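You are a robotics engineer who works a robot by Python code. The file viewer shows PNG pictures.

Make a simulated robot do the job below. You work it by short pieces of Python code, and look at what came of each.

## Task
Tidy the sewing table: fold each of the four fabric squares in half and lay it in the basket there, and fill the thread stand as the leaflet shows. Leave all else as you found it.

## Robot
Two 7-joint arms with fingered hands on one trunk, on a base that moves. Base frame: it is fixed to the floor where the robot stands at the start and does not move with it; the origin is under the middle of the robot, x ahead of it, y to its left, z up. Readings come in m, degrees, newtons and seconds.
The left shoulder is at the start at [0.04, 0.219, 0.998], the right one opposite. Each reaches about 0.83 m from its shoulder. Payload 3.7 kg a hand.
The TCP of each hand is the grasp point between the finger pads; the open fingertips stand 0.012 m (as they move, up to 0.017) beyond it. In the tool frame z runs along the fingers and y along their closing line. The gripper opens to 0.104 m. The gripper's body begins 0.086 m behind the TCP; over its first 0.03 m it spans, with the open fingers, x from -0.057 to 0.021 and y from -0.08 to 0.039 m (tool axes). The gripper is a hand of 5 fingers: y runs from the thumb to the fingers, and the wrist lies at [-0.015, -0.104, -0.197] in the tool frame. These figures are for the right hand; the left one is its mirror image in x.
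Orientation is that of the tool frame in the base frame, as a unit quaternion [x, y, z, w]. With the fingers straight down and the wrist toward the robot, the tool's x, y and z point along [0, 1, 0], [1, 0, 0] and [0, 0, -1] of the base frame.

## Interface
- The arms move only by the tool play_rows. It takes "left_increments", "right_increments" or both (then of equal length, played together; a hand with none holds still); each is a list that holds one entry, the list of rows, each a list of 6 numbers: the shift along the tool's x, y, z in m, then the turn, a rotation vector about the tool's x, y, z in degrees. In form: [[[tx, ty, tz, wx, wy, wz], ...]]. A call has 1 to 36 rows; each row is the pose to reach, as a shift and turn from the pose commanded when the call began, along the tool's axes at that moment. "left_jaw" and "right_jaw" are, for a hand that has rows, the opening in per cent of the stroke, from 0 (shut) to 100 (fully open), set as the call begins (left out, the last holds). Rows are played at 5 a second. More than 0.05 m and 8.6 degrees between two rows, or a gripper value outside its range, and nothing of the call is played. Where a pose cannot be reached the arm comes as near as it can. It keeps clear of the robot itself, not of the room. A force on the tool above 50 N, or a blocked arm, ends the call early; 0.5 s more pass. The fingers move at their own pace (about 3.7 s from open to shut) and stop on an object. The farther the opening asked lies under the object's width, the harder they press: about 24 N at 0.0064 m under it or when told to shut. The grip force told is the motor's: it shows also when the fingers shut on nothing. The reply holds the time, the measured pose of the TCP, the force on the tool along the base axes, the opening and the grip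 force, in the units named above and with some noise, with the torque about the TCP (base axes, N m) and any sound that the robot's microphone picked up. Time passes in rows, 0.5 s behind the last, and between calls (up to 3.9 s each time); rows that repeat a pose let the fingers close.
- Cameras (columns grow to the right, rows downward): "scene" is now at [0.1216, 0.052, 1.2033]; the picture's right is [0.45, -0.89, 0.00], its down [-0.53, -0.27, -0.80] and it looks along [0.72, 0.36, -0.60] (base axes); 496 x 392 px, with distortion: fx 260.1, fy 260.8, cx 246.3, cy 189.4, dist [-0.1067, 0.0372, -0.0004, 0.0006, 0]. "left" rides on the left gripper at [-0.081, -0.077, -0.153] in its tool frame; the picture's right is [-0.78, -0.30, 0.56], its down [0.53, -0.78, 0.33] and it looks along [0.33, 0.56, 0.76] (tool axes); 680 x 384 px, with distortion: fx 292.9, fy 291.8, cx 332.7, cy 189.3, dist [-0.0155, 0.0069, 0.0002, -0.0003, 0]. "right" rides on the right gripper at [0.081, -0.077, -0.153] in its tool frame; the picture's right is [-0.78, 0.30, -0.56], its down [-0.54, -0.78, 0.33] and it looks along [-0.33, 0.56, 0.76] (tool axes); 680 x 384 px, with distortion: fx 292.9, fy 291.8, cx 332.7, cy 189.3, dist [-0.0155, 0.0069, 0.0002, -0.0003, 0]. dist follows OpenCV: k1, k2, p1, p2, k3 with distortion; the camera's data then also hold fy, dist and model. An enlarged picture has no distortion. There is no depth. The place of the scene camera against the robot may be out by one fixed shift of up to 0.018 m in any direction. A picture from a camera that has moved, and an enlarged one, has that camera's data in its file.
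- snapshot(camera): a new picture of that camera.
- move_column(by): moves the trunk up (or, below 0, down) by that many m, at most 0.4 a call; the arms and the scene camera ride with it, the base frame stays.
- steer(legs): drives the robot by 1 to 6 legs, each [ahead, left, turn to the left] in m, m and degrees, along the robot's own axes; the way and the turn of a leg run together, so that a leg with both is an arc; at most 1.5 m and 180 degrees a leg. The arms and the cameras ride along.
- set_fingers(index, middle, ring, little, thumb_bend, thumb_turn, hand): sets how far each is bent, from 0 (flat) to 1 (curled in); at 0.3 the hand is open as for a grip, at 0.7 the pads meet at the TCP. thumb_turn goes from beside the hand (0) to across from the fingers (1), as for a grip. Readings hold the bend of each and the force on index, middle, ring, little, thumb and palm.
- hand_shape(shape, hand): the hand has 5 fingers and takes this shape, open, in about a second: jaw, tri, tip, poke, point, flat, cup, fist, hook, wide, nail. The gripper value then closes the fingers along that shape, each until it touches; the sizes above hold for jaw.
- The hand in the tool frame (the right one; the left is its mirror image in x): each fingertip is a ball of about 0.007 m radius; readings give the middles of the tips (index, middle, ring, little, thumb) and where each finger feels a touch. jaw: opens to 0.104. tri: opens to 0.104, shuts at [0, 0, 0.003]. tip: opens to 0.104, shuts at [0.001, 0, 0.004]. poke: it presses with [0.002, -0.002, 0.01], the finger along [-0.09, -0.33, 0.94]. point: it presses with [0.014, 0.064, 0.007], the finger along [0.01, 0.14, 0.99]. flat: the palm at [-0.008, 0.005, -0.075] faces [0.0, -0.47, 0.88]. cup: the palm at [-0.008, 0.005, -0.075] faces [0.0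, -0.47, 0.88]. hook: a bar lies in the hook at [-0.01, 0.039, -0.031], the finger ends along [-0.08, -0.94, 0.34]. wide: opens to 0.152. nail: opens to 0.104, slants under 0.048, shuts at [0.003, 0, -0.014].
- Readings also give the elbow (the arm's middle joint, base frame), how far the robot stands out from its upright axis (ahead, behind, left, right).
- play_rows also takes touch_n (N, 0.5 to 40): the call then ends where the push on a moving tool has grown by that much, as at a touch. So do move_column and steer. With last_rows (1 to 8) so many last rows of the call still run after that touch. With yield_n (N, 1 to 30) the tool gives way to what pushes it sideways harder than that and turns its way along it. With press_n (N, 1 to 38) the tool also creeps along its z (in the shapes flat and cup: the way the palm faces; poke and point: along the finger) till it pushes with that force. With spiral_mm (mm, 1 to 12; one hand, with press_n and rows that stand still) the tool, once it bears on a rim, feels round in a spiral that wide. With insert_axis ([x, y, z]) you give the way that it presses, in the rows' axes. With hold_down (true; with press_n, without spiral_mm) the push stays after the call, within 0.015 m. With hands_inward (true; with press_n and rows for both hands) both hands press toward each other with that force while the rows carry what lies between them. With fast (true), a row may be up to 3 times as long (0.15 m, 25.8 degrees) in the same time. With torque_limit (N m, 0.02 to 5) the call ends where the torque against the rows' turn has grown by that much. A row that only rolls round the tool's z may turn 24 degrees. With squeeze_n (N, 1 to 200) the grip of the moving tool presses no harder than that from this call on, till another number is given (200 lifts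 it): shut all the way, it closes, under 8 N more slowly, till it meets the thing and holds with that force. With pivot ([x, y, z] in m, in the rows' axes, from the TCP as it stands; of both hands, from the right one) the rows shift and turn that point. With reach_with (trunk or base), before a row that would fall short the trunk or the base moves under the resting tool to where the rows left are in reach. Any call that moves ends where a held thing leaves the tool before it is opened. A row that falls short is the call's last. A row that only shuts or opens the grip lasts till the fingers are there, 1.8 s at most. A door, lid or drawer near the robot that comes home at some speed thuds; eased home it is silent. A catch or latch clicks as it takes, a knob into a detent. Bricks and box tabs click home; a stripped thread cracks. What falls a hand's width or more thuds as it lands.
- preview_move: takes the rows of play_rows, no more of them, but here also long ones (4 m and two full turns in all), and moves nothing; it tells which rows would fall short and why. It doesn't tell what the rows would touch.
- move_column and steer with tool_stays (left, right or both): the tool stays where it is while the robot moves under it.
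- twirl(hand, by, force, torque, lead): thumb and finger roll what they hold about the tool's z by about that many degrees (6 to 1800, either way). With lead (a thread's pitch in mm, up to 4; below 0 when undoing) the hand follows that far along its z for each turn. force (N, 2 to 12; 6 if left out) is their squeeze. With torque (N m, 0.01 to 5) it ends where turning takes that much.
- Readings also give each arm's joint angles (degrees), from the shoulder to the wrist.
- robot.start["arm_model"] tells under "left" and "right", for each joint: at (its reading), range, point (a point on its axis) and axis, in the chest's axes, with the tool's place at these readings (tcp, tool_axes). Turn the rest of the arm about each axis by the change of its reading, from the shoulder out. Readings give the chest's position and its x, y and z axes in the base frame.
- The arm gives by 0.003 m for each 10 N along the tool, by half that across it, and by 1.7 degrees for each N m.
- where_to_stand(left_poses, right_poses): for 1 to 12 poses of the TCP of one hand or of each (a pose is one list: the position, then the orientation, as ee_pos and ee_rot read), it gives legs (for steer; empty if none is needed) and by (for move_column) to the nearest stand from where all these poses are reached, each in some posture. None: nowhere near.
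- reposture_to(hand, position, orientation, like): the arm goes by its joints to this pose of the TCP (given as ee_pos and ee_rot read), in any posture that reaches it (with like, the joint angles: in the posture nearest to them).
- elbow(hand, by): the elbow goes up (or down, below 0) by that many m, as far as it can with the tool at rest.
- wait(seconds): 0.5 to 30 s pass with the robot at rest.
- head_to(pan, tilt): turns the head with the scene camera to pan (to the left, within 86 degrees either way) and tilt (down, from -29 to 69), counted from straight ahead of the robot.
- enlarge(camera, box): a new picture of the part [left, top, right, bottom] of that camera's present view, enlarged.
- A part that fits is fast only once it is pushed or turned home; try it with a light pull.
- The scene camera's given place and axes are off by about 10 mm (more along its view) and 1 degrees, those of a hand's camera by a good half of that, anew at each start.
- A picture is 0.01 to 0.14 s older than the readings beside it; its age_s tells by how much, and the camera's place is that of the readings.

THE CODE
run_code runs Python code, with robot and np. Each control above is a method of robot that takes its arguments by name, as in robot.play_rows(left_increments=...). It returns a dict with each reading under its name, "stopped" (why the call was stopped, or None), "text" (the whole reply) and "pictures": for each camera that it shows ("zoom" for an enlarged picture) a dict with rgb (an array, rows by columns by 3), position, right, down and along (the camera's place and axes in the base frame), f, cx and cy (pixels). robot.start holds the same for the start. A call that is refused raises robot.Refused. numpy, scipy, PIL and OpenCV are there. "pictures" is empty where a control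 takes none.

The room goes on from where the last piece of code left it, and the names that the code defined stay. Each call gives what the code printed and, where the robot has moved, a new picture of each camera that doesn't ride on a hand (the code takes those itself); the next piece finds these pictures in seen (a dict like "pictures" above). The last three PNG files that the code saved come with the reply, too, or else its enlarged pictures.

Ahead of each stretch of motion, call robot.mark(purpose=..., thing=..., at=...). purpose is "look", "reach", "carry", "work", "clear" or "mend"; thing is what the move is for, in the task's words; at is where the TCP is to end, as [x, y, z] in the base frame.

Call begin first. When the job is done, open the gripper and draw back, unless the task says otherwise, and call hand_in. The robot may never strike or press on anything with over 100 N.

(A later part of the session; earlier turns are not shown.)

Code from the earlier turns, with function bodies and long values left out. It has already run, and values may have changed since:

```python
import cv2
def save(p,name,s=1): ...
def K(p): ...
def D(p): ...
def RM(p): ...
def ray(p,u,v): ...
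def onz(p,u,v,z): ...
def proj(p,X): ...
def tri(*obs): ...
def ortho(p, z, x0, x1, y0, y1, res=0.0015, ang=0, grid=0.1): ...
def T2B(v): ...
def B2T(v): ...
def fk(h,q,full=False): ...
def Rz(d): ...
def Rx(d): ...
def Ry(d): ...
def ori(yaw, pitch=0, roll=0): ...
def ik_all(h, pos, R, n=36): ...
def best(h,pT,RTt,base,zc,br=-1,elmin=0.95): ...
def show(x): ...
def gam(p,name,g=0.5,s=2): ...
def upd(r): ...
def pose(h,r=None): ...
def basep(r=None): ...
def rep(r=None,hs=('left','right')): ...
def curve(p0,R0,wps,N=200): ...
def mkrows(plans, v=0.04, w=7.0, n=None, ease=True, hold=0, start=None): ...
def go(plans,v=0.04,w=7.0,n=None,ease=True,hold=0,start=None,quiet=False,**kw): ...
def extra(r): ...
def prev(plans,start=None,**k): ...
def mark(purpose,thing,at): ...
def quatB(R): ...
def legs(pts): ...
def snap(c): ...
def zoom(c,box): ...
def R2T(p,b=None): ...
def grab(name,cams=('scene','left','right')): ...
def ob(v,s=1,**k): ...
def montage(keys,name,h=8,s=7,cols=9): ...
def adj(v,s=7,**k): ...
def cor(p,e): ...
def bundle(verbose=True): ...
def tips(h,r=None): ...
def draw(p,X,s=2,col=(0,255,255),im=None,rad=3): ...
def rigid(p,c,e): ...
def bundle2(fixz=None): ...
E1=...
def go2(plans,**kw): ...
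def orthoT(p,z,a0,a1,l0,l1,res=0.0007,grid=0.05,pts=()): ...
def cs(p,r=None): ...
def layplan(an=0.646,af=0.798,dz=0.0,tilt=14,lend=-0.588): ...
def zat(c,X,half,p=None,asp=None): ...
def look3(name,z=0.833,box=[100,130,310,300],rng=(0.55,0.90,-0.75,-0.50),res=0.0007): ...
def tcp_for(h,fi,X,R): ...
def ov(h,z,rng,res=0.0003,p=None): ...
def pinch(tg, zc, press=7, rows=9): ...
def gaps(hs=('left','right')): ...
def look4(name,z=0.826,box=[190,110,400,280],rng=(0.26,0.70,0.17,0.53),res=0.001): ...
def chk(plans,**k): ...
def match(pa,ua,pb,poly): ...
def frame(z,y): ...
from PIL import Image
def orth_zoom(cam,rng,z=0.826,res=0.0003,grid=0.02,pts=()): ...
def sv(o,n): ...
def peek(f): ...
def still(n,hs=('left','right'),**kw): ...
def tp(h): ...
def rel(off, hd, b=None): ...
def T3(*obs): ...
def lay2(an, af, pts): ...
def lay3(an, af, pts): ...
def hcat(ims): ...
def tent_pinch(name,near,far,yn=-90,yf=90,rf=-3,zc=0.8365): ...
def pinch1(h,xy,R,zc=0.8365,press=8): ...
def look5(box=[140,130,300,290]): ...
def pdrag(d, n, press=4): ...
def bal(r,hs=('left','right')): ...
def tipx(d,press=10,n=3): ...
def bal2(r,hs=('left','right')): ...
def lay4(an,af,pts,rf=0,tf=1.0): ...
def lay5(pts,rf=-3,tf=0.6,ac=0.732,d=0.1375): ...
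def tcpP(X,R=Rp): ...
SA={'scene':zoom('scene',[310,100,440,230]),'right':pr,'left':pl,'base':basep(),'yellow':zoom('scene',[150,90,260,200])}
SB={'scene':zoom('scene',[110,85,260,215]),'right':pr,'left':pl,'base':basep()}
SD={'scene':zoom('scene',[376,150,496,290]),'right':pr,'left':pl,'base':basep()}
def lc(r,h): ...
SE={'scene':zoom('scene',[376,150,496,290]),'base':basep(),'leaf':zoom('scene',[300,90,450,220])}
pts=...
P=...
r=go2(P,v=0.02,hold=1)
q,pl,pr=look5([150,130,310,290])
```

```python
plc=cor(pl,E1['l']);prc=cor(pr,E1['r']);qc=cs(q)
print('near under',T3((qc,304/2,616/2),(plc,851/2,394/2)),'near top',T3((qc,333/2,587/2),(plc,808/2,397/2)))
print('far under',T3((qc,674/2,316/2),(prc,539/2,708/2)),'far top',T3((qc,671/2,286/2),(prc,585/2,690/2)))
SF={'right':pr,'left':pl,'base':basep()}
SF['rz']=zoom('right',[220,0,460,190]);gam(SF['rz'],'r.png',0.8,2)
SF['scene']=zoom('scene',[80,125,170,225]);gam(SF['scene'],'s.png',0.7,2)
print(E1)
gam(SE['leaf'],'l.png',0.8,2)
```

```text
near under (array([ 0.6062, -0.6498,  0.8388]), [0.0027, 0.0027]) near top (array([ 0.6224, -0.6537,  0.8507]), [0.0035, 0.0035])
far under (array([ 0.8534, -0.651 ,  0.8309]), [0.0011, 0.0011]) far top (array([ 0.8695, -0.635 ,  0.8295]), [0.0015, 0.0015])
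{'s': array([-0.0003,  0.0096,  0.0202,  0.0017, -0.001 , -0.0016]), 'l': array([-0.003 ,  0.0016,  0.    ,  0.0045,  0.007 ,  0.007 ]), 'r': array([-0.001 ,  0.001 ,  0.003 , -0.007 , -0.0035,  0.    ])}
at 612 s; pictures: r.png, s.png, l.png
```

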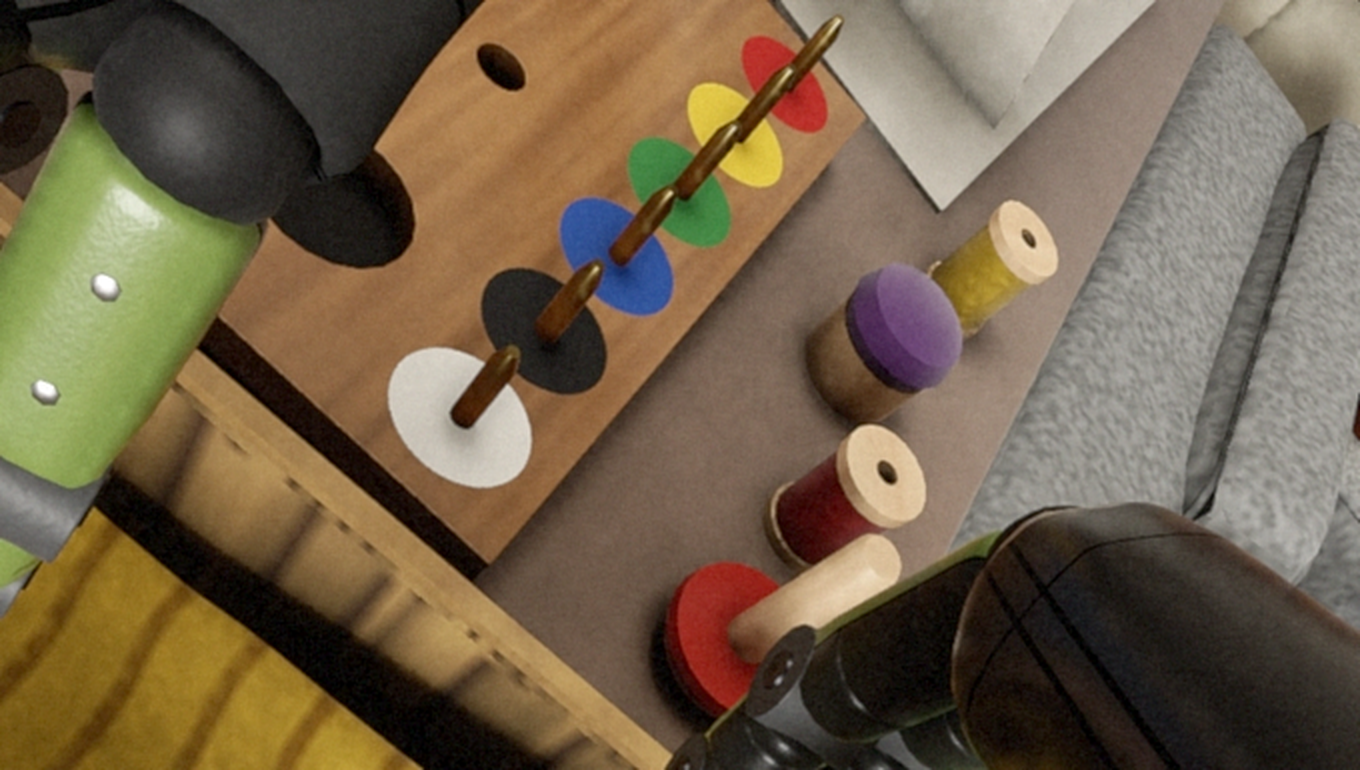

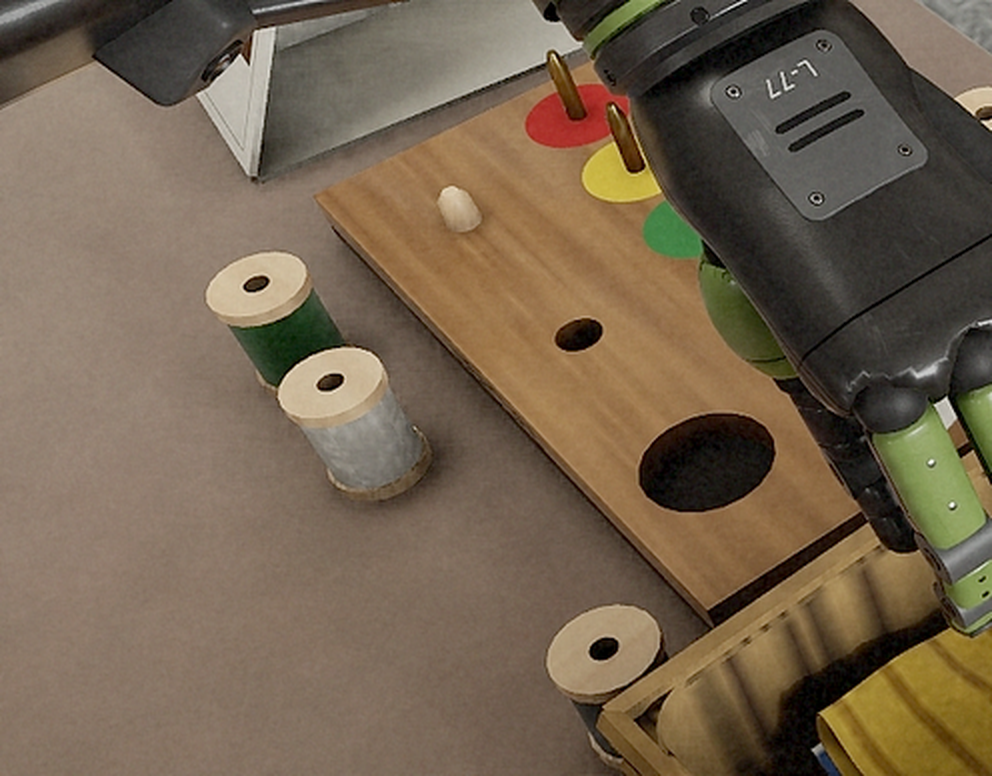

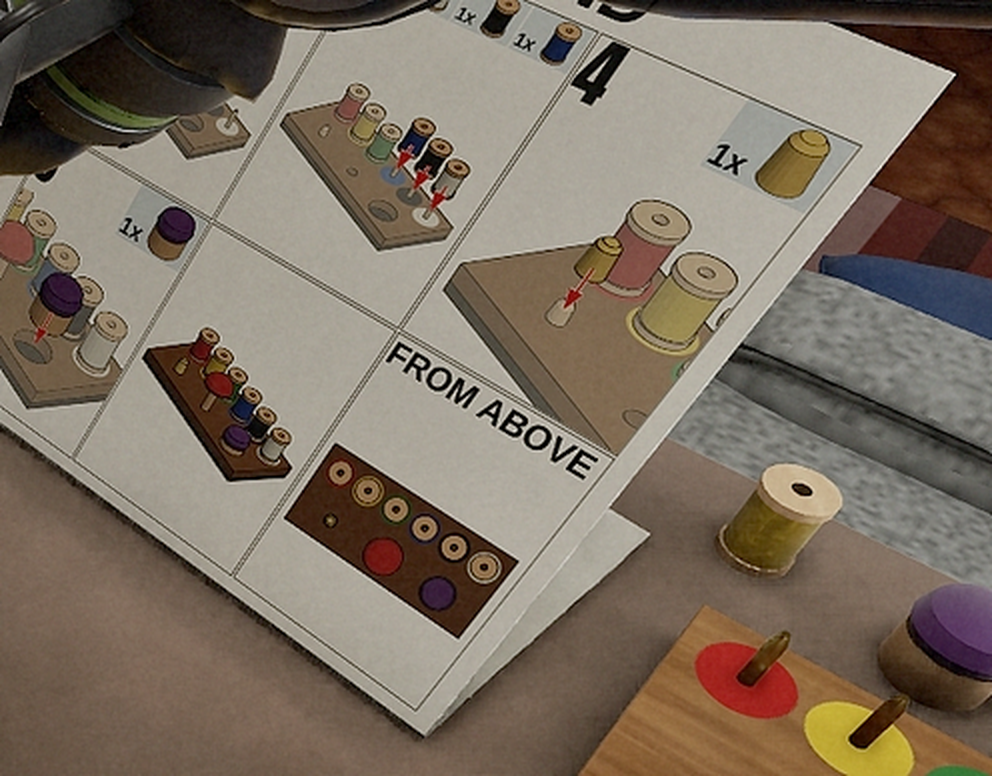

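```python
R_=cor(SF['rz'],E1['r']);B_=cs(SB['scene']);D_=cs(SD['scene']);F_=cs(SF['scene'])
o={'ring red':[(R_,785/2,84/2),(B_,189,128),(D_,233,147)],'ring yellow':[(R_,735/2,135/2),(B_,213,146),(D_,285,176)],
'ring green':[(R_,679/2,192/2),(B_,239,166),(D_,341,207)],'ring blue':[(R_,616/2,256/2),(B_,265,186),(D_,400,241)],
'ring black':[(R_,544/2,331/2),(B_,292,207),(D_,464,275)],'ring white':[(R_,460/2,417/2),(B_,321,230)],
'tip red':[(R_,839/2,17/2),(B_,184,103),(D_,252,125)],'tip green':[(R_,735/2,124/2),(B_,234,140),(D_,366,186)],'tip white':[(R_,514/2,349/2),(B_,318,205)],
'small hole':[(R_,501/2,67/2),(B_,199,205),(D_,346,271)],'big hole':[(R_,342/2,205/2),(B_,251,249),(F_,707/2,462/2)],
'peg top':[(B_,149,153),(D_,243,196),(F_,452/2,190/2)],
'c NL':[(B_,97,156),(D_,151,200)],'c FL':[(R_,865/2,117/2),(B_,197,106),(D_,215,114)],'c FR':[(R_,489/2,561/2),(B_,365,232)],
'yellow':[(R_,1029/2,238/2),(B_,254,66),(D_,259,60)],'red':[(R_,886/2,472/2),(B_,344,127),(D_,451,155)],
'cushion':[(R_,912/2,322/2),(B_,286,104),(D_,340,118)],'stem':[(R_,882/2,557/2),(B_,386,128)],
'green':[(B_,84,185),(D_,219,253),(F_,257/2,284/2)],'white':[(B_,115,219),(D_,307,311),(F_,331/2,381/2)]}
G={}
for k,v in o.items():
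    X,e=T3(*v);G[k]=X;print(k,X,e)
print('black',B2T(onz(B_,225,311,0.869)),B2T(onz(F_,604/2,649/2,0.869)))
print('c NR',B2T(onz(B_,258,301,0.84)))
L_=cs(SE['leaf'])
print('leaf bottom right',B2T(onz(L_,427/2,737/2,0.824)),'rear',B2T(onz(L_,649/2,534/2,0.825)),B2T(onz(R_,941/2,210/2,0.825)))
gam(SA['scene'],'s.png',0.7,2)
```

```text
ring red [ 0.7218 -0.2126  0.8473] [0.0031, 0.001, 0.0021]
ring yellow [ 0.7214 -0.259   0.8472] [0.0026, 0.0006, 0.0022]
ring green [ 0.7212 -0.3058  0.847 ] [0.0027, 0.0011, 0.0021]
ring blue [ 0.7205 -0.3517  0.8469] [0.0027, 0.001, 0.0028]
ring black [ 0.7203 -0.3973  0.8471] [0.0018, 0.0005, 0.002]
ring white [ 0.7207 -0.4419  0.8463] [0.0006, 0.0006]
tip red [ 0.7227 -0.2131  0.8793] [0.0025, 0.0018, 0.0017]
tip green [ 0.722  -0.3059  0.8794] [0.0021, 0.0015, 0.002]
tip white [ 0.7208 -0.4432  0.8801] [0.0011, 0.0011]
small hole [ 0.6569 -0.3274  0.8467] [0.0022, 0.0008, 0.0018]
big hole [ 0.6589 -0.4106  0.8416] [0.0005, 0.0005, 0.0005]
peg top [ 0.6597 -0.238   0.8591] [0.0008, 0.0018, 0.0011]
c NL [ 0.6218 -0.1826  0.8402] [0.0053, 0.0053]
c FL [ 0.7519 -0.1844  0.8471] [0.0037, 0.001, 0.0028]
c FR [ 0.7516 -0.4701  0.8425] [0.0016, 0.0016]
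yellow [ 0.8318 -0.1885  0.8663] [0.0044, 0.0022, 0.0025]
red [ 0.8281 -0.3545  0.8664] [0.003, 0.001, 0.0022]
cushion [ 0.8131 -0.2718  0.8599] [0.0005, 0.0014, 0.0015]
stem [ 0.8263 -0.4254  0.9028] [0.0009, 0.0009]
green [ 0.584  -0.2434  0.865 ] [0.0009, 0.0016, 0.0008]
white [ 0.5803 -0.3101  0.8659] [0.0006, 0.0015, 0.0009]
black [ 0.5869 -0.4809  0.869 ] [ 0.5871 -0.4807  0.869 ]
c NR [ 0.6247 -0.4678  0.84  ]
leaf bottom right [ 0.6152 -0.1275  0.824 ] rear [ 0.8014 -0.1479  0.825 ] [ 0.8081 -0.139   0.825 ]
at 612 s; pictures: s.png
```

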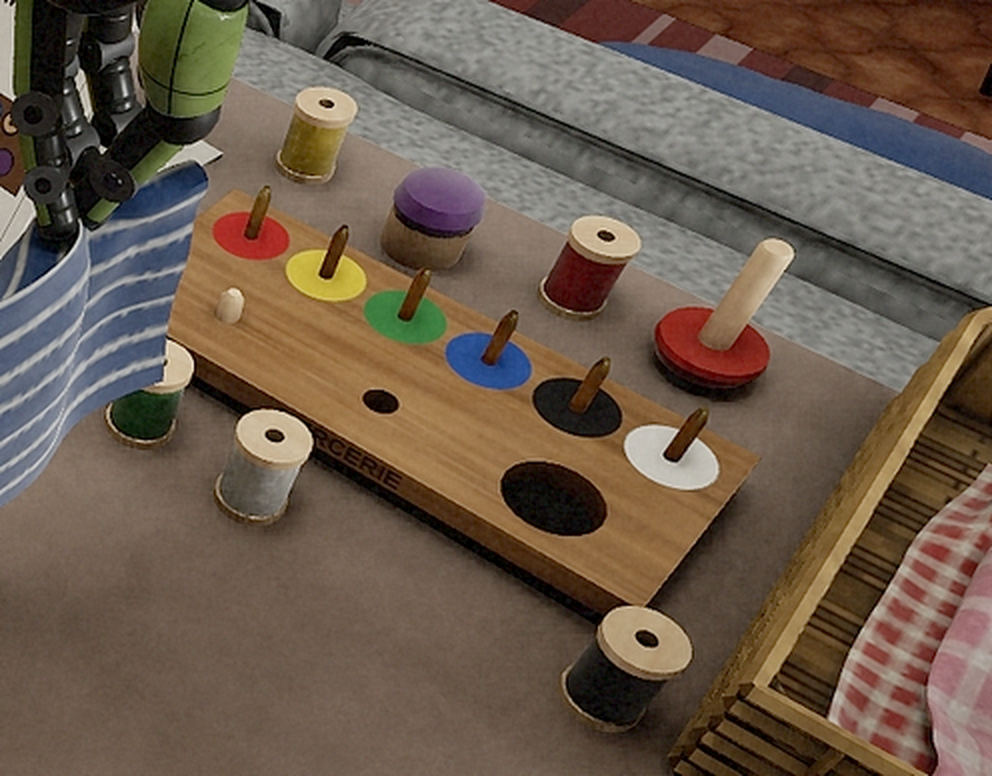

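```python
K_={'red pick':((0.828,-0.3545,0.858),40),'red hi':((0.828,-0.3545,0.95),40),'red pin':((0.722,-0.213,0.88),20),'red pin hi':((0.722,-0.213,0.95),20),
'yel pick':((0.832,-0.1885,0.858),58),'yel hi':((0.832,-0.1885,0.96),58),'green pick':((0.584,-0.243,0.858),20),'blue pick':((0.527,0.194,0.858),65),'blue hi':((0.527,0.194,0.96),65),
'black pick':((0.587,-0.481,0.858),30),'white pin':((0.721,-0.443,0.88),10),'white pin hi':((0.721,-0.443,0.95),10),'thimble':((0.585,0.155,0.84),65),'peg':((0.658,-0.24,0.865),70),'mush':((0.826,-0.425,0.89),30),'mush hi':((0.826,-0.425,1.0),30),'cush':((0.813,-0.272,0.856),45),'big':((0.658,-0.412,0.865),57)}
for base,zc in [((0.06,-0.15,30),1.2),((0.06,-0.15,30),1.13),((0.06,-0.17,38),1.2),((0.07,-0.14,22),1.16)]:
    print(base,zc)
    for k,(p,y) in K_.items(): print('  ',k.ljust(12),show(best('right',p,ori(y),base,zc)))
```

```text
(0.06, -0.15, 30) 1.2
   red pick     41 [ 44  44  -1  43  56 -67 -44]
   red hi       49 [ 76  66 -78  51 104 -53 -31]
   red pin      50 [ 65  66 -79  94  50 -51  51]
   red pin hi   46 [ 77  68 -83  98  58 -58  48]
   yel pick     24 [ 61  28  -9  26  52 -66 -57]
   yel hi       38 [ 89  45 -99  40 122 -53 -44]
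   green pick   20 [ 64  80 -93 124  30 -55  77]
   blue pick    32 [ 73   9 -91  69  55 -48  35]
   blue hi      34 [ 84  11 -89  75  64 -57  35]
   black pick   39 [-27  37  50 105  63 -75 -27]
   white pin    54 [ 33  91 -57  90  70 -32  34]
   white pin hi 50 [ 32  96 -47  94  77 -40  29]
   thimble      38 [ 74  15 -94  64  64 -41  25]
   peg          52 [ 62  75 -81  92 103 -39 -35]
   mush         45 [ 40  51   2  47  56 -68 -36]
   mush hi      51 [ 91  73 -92  53 106 -55 -25]
   cush         50 [ 68  57 -81  52 106 -41 -31]
   big          48 [-18  64  21  87  91 -62 -45]
(0.06, -0.15, 30) 1.13
   red pick     48 [ 82  65 -94  50 115 -47 -35]
   red hi       51 [ 90  67 -87  53 104 -60 -28]
   red pin      46 [ 77  68 -83  98  58 -58  48]
   red pin hi   45 [ 91  69 -89  99  66 -65  45]
   yel pick     35 [ 62  30  -7  37  48 -76 -49]
   yel hi       38 [  98   45 -103   40  122  -59  -40]
   green pick   15 [-34 129  -2 129  30 -36 111]
   blue pick    34 [ 81  11 -90  74  61 -54  36]
   blue hi      34 [ 91  11 -87  76  71 -62  34]
   black pick   32 [ 113   24  115  110  -71  -77 -139]
   white pin    50 [ 32  96 -47  94  77 -40  29]
   white pin hi 50 [ 65  96 -64  94  79 -56  23]
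   thimble      40 [ 81  17 -93  71  68 -48  26]
   peg          48 [ 80  78 -90  96 105 -46 -30]
   mush         50 [ 80  72 -85  52 106 -51 -27]
   mush hi      49 [ 97  71 -84  51  98 -66 -23]
   cush         57 [ 77  61 -84  59 102 -47 -25]
   big          45 [-20  68  31  91  92 -70 -39]
(0.06, -0.17, 38) 1.2
   red pick     52 [ 51  73 -65  54 109 -41 -35]
   red hi       59 [ 70  79 -75  61 105 -50 -27]
   red pin      44 [ 59  76 -76 100  48 -51  57]
   red pin hi   40 [ 77  79 -85 104  57 -58  53]
   yel pick     41 [ 48  37  -2  43  52 -70 -48]
   yel hi       50 [ 85  60 -90  52 111 -53 -35]
   green pick   16 [-46 124  -7 128   9 -43 131]
   blue pick    40 [ 75  17 -94  73  54 -48  43]
   blue hi      42 [ 86  19 -92  80  63 -56  41]
   black pick   35 [-31  28  62 109  62 -79 -29]
   white pin    47 [-19  50  39  95  48 -68   8]
   white pin hi 41 [ 85 106 -96  99  72 -45  29]
   thimble      46 [ 69  23 -86  70  56 -46  29]
   peg          47 [ 42  85 -64  97 103 -35 -32]
   mush         55 [ 47  81 -61  57 109 -41 -27]
   mush hi      58 [ 55  85 -51  62  97 -57 -19]
   cush         60 [ 62  70 -79  62 104 -37 -25]
   big          40 [-26  51  43  92  80 -73 -45]
(0.07, -0.14, 22) 1.16
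   red pick     38 [ 55  36  -6  40  50 -71 -44]
   red hi       44 [ 90  54 -92  46 111 -55 -33]
   red pin      52 [ 72  57 -80  92  54 -57  46]
   red pin hi   50 [ 82  58 -81  94  62 -64  43]
   yel pick     11 [ 73  19 -11  13  48 -65 -60]
   yel hi       26 [ 76  21  -9  28  43 -79 -49]
   green pick   20 [ 100   70 -124  124   39  -53   78]
   blue pick    24 [ 75   1 -87  66  58 -53  29]
   blue hi      25 [ 91   2 -92  70  73 -56  32]
   black pick   37 [ 18 108 -57 107 115 -14 -21]
   white pin    55 [ 44  81 -53  89  68 -47  25]
   white pin hi 53 [ 70  84 -70  91  74 -55  23]
   thimble      29 [ 76   6 -90  62  66 -47  19]
   peg          53 [ 72  66 -83  91 102 -47 -32]
   mush         42 [ 54  43  -5  44  50 -73 -36]
   mush hi      44 [ 94  60 -88  46 103 -61 -26]
   cush         47 [ 80  48 -94  49 111 -44 -31]
   big          57 [ 12  77 -17  87 102 -56 -43]
at 612 s; pictures: none, as the robot has not moved
```

```python
def rob(x,y,z,b=None):
    b=basep() if b is None else b
    d=Rz(b[2])@np.array([x,y,0.]);return np.array([b[0]+d[0],b[1]+d[1],z])
b=basep()
P={'left':[(np.array([0.61,-0.595,1.0]),ori(-75,0)),(rob(0.26,0.32,1.01),ori(b[2]-45,0))],
   'right':[(np.array([0.81,-0.65,1.0]),ori(88,0)),(rob(0.42,-0.27,1.01),ori(b[2]+7,0))]}
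print(robot.preview_move(**mkrows(P,v=0.045,w=8))['text'])
chk(P,v=0.045,w=8)
mark('clear','yellow fabric square',rob(0.42,-0.27,1.01))
r=go2(P,v=0.045,w=8)
mark('reach','red spool',rob(0.42,-0.27,1.01,(0.06,-0.16,33)))
r=upd(robot.steer(legs=legs([(0.17,-1.02,45),(-0.03,-0.80,43),(-0.02,-0.55,39),(0.058,-0.16,33)])));CMD={}
rep(r)
r=upd(robot.head_to(pan=-28,tilt=45))
r=upd(robot.hand_shape(shape='tri',hand='right'))
print(r['right_fingertips'],r['right_bend'],r['right_width'])
pr=snap('right');gam(pr,'r.png',0.7,2);pl=snap('left');gam(pl,'l.png',0.6,2)
```

```text
every row is in reach
left fingertips at the last pose, as now bent (base frame): [[0.71, -0.04, 1.005], [0.697, -0.029, 1.005], [0.683, -0.019, 1.009], [0.673, -0.008, 1.021], [0.682, -0.066, 1.006]]
right fingertips at the last pose, as now bent (base frame): [[1.249, 0.197, 1.005], [1.266, 0.2, 1.005], [1.282, 0.205, 1.008], [1.296, 0.211, 1.02], [1.264, 0.161, 1.005]]
t 616.2 stopped None base [ 0.4216 -0.9922 44.6   ] chest 1.2019
  left [ 0.3823 -0.5819  1.009 ] zax [ 0.004  0.001 -1.   ] yaw -0.5 F [ 0.3  0.5 -0.1] w 0.0232 ff [0.0, 0.0, 0.0, 0.1, 0.1, 0.1] q [ 79 115 -81 140 108 -51 -26]
  right [ 0.9099 -0.8893  1.0107] zax [ 0.003  0.003 -1.   ] yaw 51.6 F [-0.5  0.3  0.3] w 0.0224 ff [0.0, 0.1, 0.1, 0.0, 0.1, 0.1] q [ 112   75 -113  132   62  -62   57]
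   > left joints allow a turn about the tool's z of: [200.0, -10.0]
   > right joints allow a turn about the tool's z of: [130.0, -220.0]
t 623.8 stopped None base [ 0.0554 -0.1662 32.4   ] chest 1.2015
  left [0.1022 0.2489 1.0089] zax [ 0.006  0.001 -1.   ] yaw -12.7 F [ 0.2  0.3 -0.1] w 0.0232 ff [0.0, 0.0, 0.1, 0.0, 0.0, 0.0] q [ 79 115 -81 140 108 -51 -26]
  right [ 0.5522 -0.1639  1.0106] zax [ 0.001 -0.004 -1.   ] yaw 39.3 F [-0.6  0.  -0.3] w 0.0224 ff [0.0, 0.0, 0.0, 0.1, 0.1, 0.0] q [ 112   75 -113  131   62  -62   57]
[[0.0091, 0.0565, 0.0038], [-0.0086, 0.058, 0.0036], [-0.0252, -0.0075, -0.0539], [-0.0361, -0.0086, -0.0591], [0.0002, -0.0576, 0.0014]] [0.32, 0.31, 0.94, 0.94, 0.3, 0.98] 0.0984
at 626 s; pictures: scene, r.png, l.png
```

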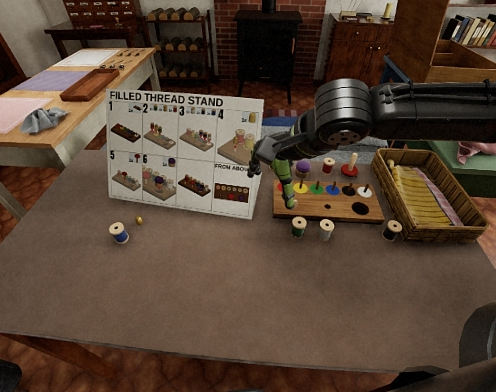

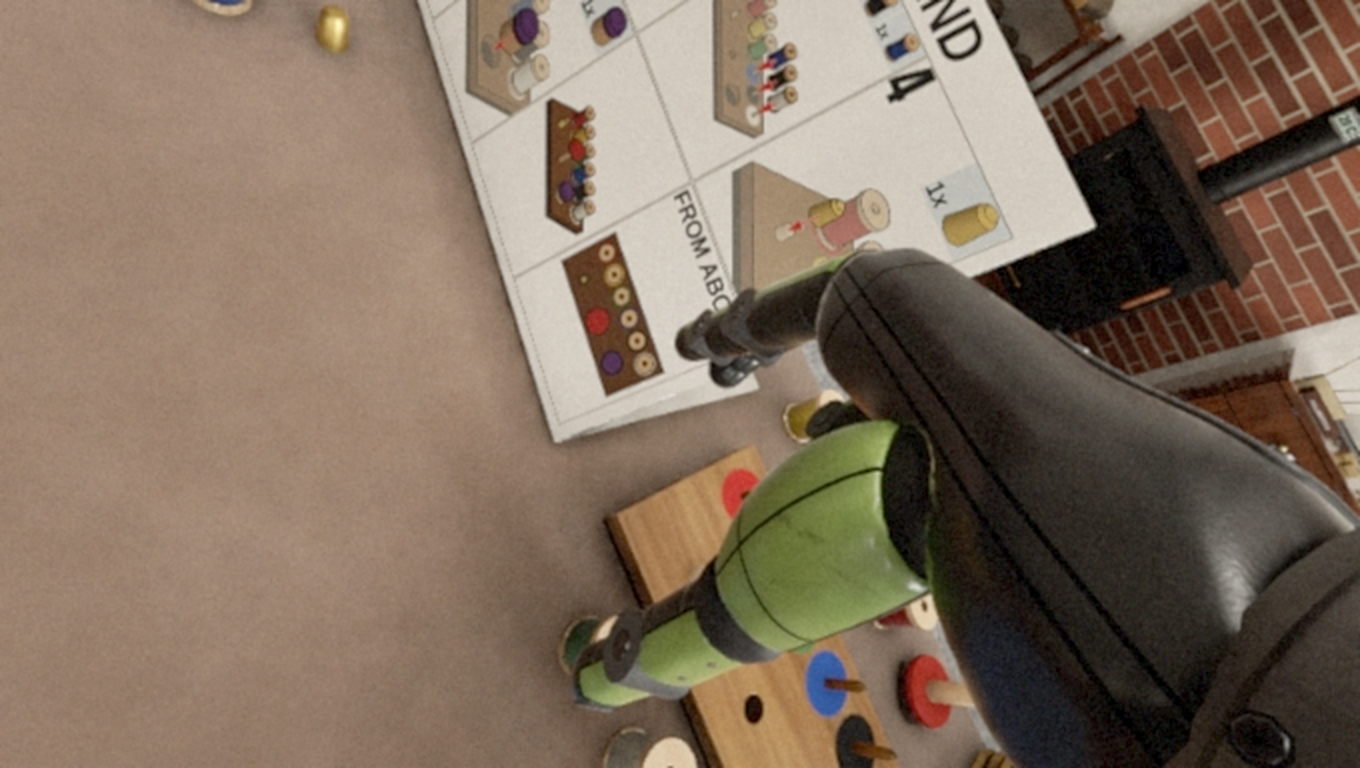

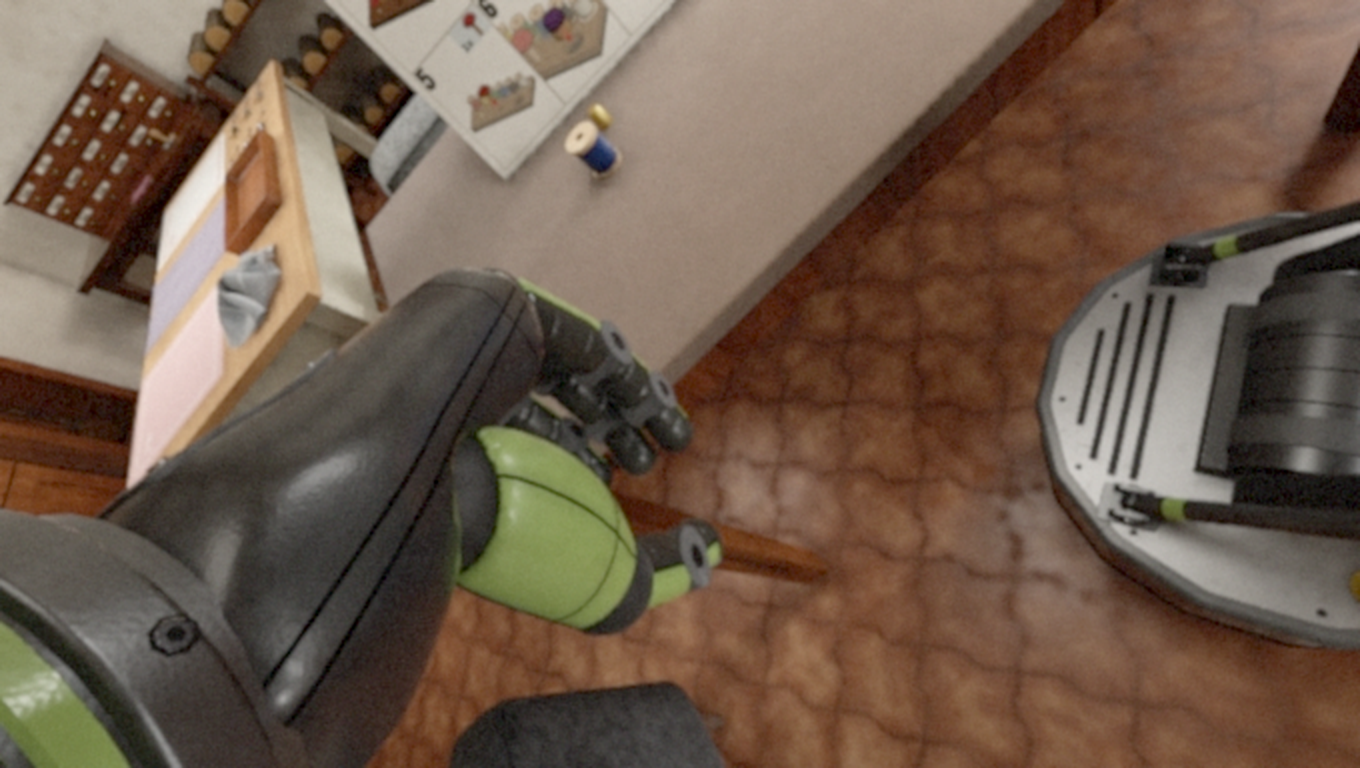

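```python
SG={'leaf':zoom('scene',[100,85,270,225]),'stand':zoom('scene',[265,145,410,250]),'left':zoom('scene',[95,200,160,255]),'right':pr,'leftcam':pl}
gam(SG['leaf'],'l.png',0.8,2);gam(SG['stand'],'s.png',0.7,2);gam(SG['left'],'r.png',0.7,2)
```

```text
at 626 s; pictures: l.png, s.png, r.png
```

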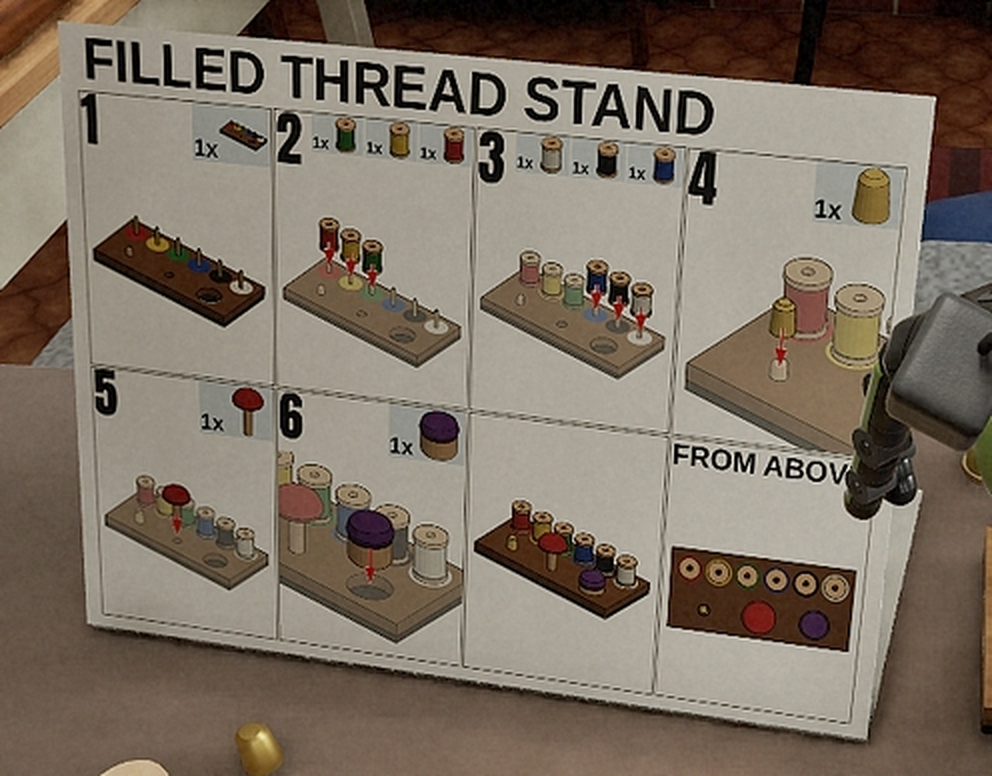

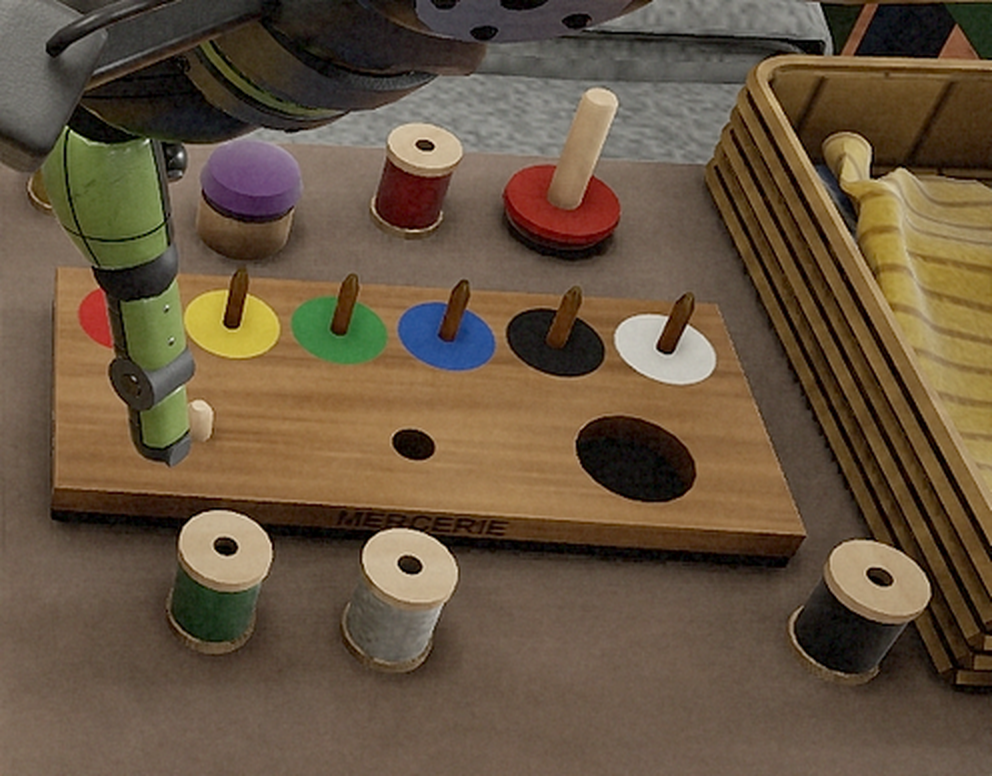

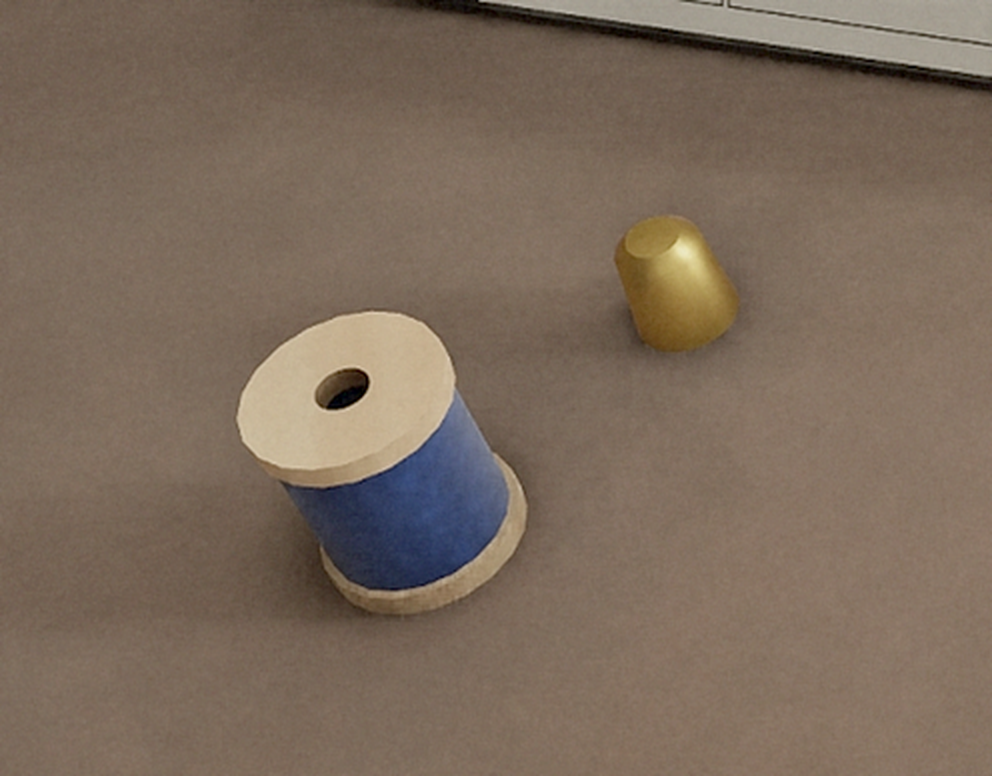

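```python
H='right'
def mv(wps,h='right',v=0.04,w=8,**k):
    P={h:[(np.array(p,float),R) for p,R in wps]}
    chk(P,v=v,w=w)
    return go2(P,v=v,w=w,**k)
mark('reach','red spool',[0.828,-0.3545,0.858])
r=mv([((0.70,-0.29,0.99),ori(40)),((0.828,-0.3545,0.915),ori(40))],right_jaw=50,hold=2)
print(r['right_fingertips'],r['right_width'])
pr=snap('right');z1=zoom('right',[200,150,440,350]);gam(z1,'r.png',0.7,2)
q=zoom('scene',[290,120,380,200]);gam(q,'s.png',0.7,2)
```

```text
t 629.5 stopped None base [ 0.0554 -0.1662 32.4   ] chest 1.2025
  right [ 0.8285 -0.3536  0.9151] zax [-0.001  0.002 -1.   ] yaw 40.0 F [-0.8  0.1 -0.1] w 0.0516 ff [0.0, 0.0, 0.0, 0.1, 0.0, 0.1] q [  88   66 -108   51  124  -41  -37]
   > right joints allow a turn about the tool's z of: [10.0, -20.0]
[[0.008, 0.0323, 0.005], [-0.0093, 0.0328, 0.0046], [-0.0249, -0.006, -0.0551], [-0.0363, -0.0081, -0.0607], [-0.0007, -0.0342, 0.0029]] 0.0516
at 630 s; pictures: scene, r.png, s.png
```

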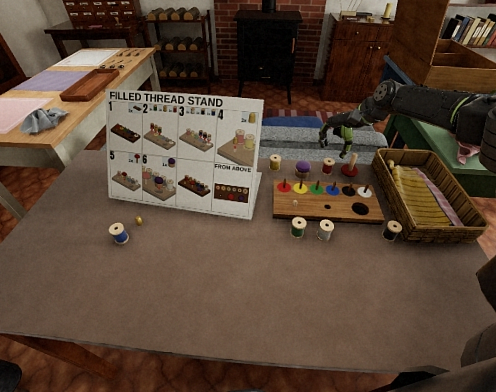

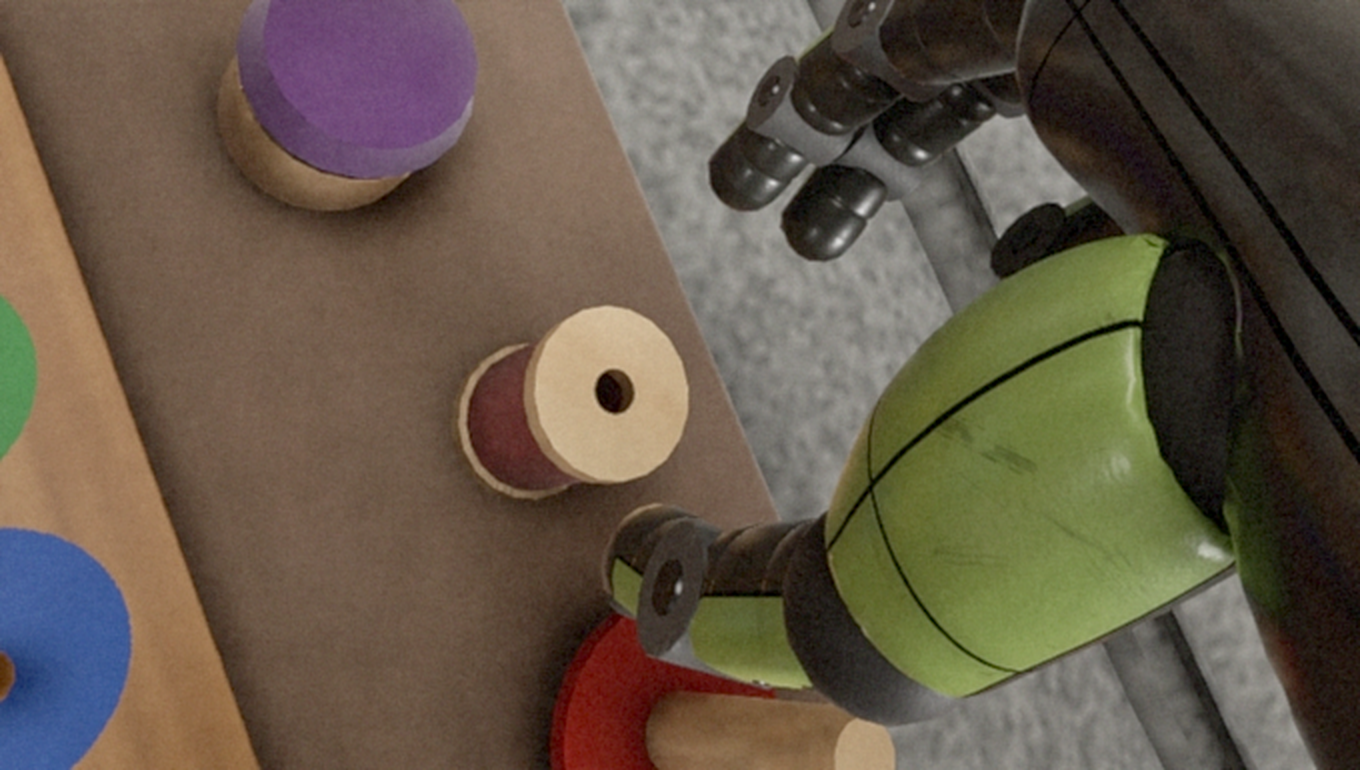

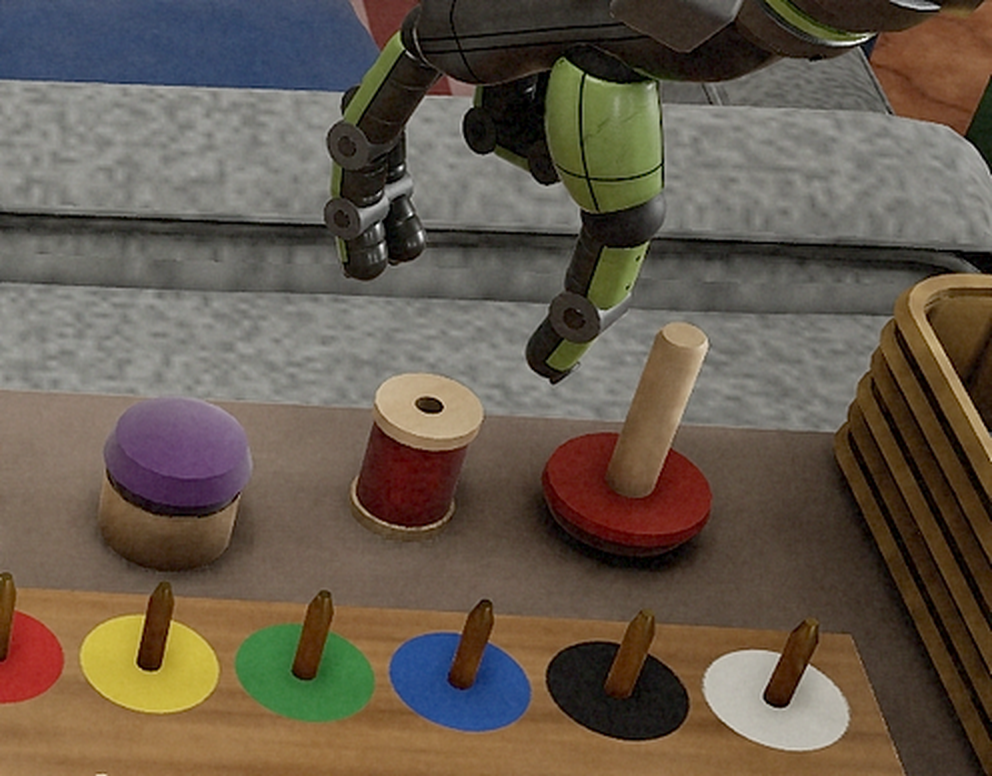

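```python
def circ(c,rad,n=48,R=None):
    t=np.linspace(0,2*np.pi,n);P=np.c_[rad*np.cos(t),rad*np.sin(t),0*t]
    if R is not None: P=P@R.T
    return np.array([T2B(np.array(c)+p) for p in P])
def ov(p,name,curves=(),balls=(),pts=(),g=0.7,s=2):
    im=(255*(p['rgb']/255.)**g).astype('uint8');im=np.array(Image.fromarray(im).resize((im.shape[1]*s,im.shape[0]*s),Image.LANCZOS))
    for C in curves:
        uv=(proj(p,C)+0.5)*s-0.5;cv2.polylines(im,[np.round(uv*16).astype(np.int32)],False,(0,255,255),1,cv2.LINE_AA,4)
    for X,rad in balls:
        uv=(proj(p,X)[0]+0.5)*s-0.5;d=(np.array(X)-p['position'])@np.array(p['along'])
        cv2.circle(im,tuple(np.round(uv).astype(int).tolist()),int(rad*p['f']*s/d),(255,0,255),1,cv2.LINE_AA)
    for X in pts:
        uv=(proj(p,X)[0]+0.5)*s-0.5;cv2.drawMarker(im,tuple(np.round(uv).astype(int).tolist()),(255,0,0),cv2.MARKER_CROSS,12,1)
    Image.fromarray(im).save(name)
def px(u,v): return ((u+0.5)/2-0.5,(v+0.5)/2-0.5)
def oz(p,u,v,z): return B2T(onz(p,*px(u,v),z))
def fitc(p,uvs,z):
    P=np.array([oz(p,u,v,z)[:2] for u,v in uvs]);A=np.c_[2*P,np.ones(len(P))];s=np.linalg.lstsq(A,(P**2).sum(1),rcond=None)[0]
    rad=np.sqrt(s[2]+s[0]**2+s[1]**2);return s[:2].round(4),round(rad,4),np.abs(np.linalg.norm(P-s[:2],axis=1)-rad).max().round(4)
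zc_=cor(z1,E1['r']);qc=cs(q)
print('top',T3((zc_,*px(614,390)),(qc,*px(429,404))))
for z in(0.864,0.866,0.868): print(z,oz(zc_,614,390,z),oz(qc,429,404,z),fitc(zc_,[(608,306),(689,392),(612,483),(534,390),(556,326),(668,457)],z))
print('bottom',fitc(zc_,[(457,420),(470,380),(500,349),(475,470),(520,498),(560,492)],0.826))
print('stem top',T3((zc_,*px(864,748)),(qc,*px(684,335))))
tt=tips('right')
print('tips',[B2T(t).round(4).tolist() for t in tt[[0,1,4]]])
print('tri index',T3((zc_,*px(748,172)),(qc,*px(365,258))),'thumb',T3((zc_,*px(648,555)),(qc,*px(552,352))))
ov(zc_,'r.png',balls=[(t,0.007) for t in tt[[0,1,4]]]);ov(qc,'s.png',balls=[(t,0.007) for t in tt[[0,1,4]]])
```

```text
top (array([ 0.8344, -0.3555,  0.8589]), [0.0017, 0.0017])
0.864 [ 0.8324 -0.3537  0.864 ] [ 0.8267 -0.3547  0.864 ] (array([ 0.8324, -0.354 ]), np.float64(0.0176), np.float64(0.0002))
0.866 [ 0.8313 -0.3536  0.866 ] [ 0.8241 -0.3539  0.866 ] (array([ 0.8312, -0.3538]), np.float64(0.0174), np.float64(0.0002))
0.868 [ 0.8302 -0.3534  0.868 ] [ 0.8216 -0.353   0.868 ] (array([ 0.8301, -0.3537]), np.float64(0.0173), np.float64(0.0002))
bottom (array([ 0.8316, -0.3538]), np.float64(0.0173), np.float64(0.0003))
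stem top (array([ 0.8379, -0.4306,  0.8874]), [0.0007, 0.0007])
tips [[0.8481, -0.3267, 0.9101], [0.8596, -0.3397, 0.9105], [0.8027, -0.3762, 0.9122]]
tri index (array([ 0.851 , -0.3275,  0.9049]), [0.0025, 0.0025]) thumb (array([ 0.8029, -0.3774,  0.905 ]), [0.0014, 0.0014])
at 630 s; pictures: r.png, s.png
```

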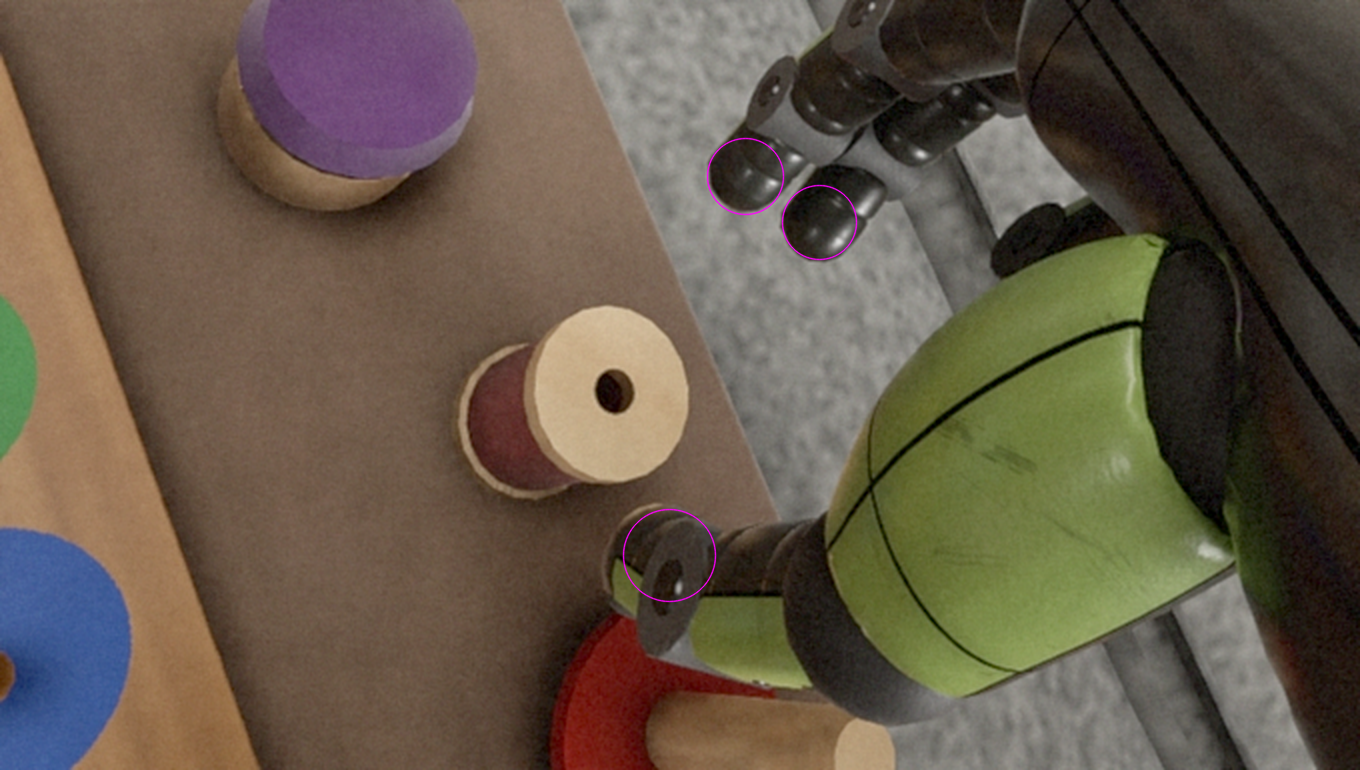

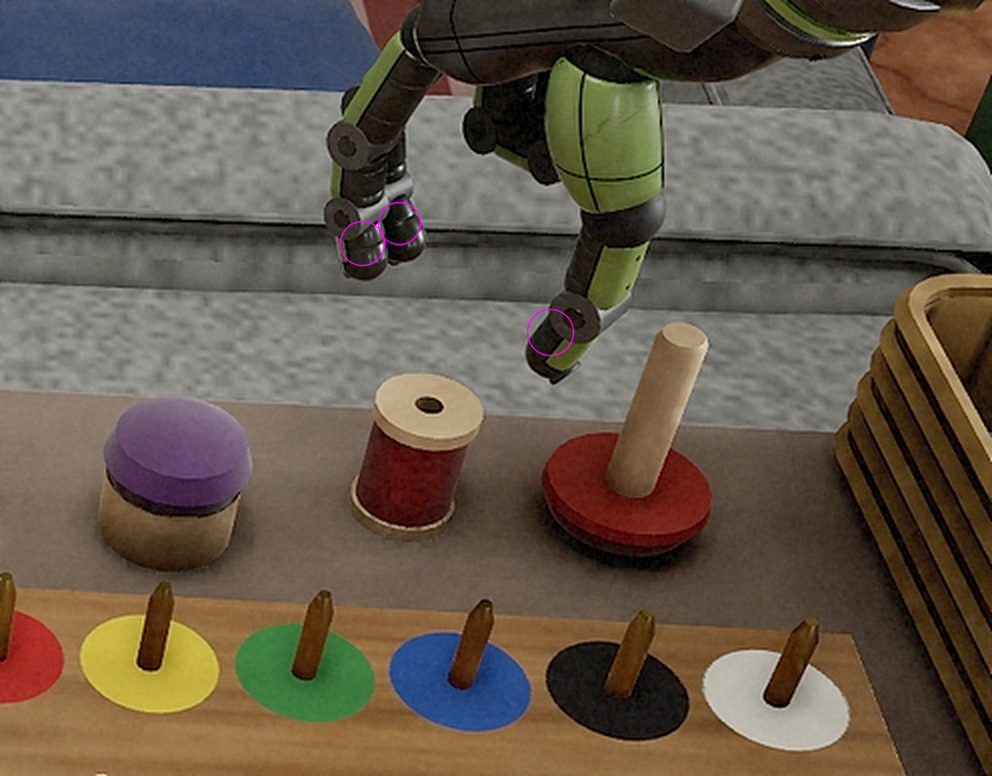

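```python
c=np.array([0.8318,-0.3538])
r=mv([((*c,0.89),ori(40)),((*c,0.857),ori(40))],v=0.02,touch_n=4)
r=still(7,('right',),right_jaw=0,squeeze_n=8);rep(r,('right',))
print(r['right_fingertips'],r['right_width'],r['right_finger_force'],r.get('right_touch'))
z1=zoom('right',[200,150,440,350]);gam(z1,'r.png',0.7,2)
q=zoom('scene',[300,130,360,190]);gam(q,'s.png',0.7,2)
```

```text
t 632.4 stopped None base [ 0.0554 -0.1662 32.4   ] chest 1.2011
  right [ 0.8316 -0.3536  0.8574] zax [-0.003  0.003 -1.   ] yaw 40.0 F [-0.1  0.3  0. ] w 0.0516 ff [0.1, 0.0, 0.0, 0.1, 0.1, 0.0] q [  78   61 -107   43  135  -38  -46]
   > right joints allow a turn about the tool's z of: [10.0, -10.0]
t 635.1 stopped None base [ 0.0554 -0.1662 32.4   ] chest 1.2011
  right [ 0.8315 -0.3536  0.8571] zax [-0.001  0.002 -1.   ] yaw 40.0 F [-0.2  0.1  0.2] w 0.0252 ff [4.6, 3.5, 0.0, 0.0, 7.5, 0.0] q [  78   61 -107   43  135  -37  -46]
[[0.0088, 0.0185, 0.0034], [-0.009, 0.0178, 0.0036], [-0.0248, -0.0047, -0.0658], [-0.0365, -0.0061, -0.07], [0.0, -0.0222, 0.003]] 0.0252 8.2 [[0.0072, 0.0142, 0.0042], [-0.0053, 0.0132, 0.0037], None, None, [0.0018, -0.0172, 0.0029]]
at 635 s; pictures: scene, r.png, s.png
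```

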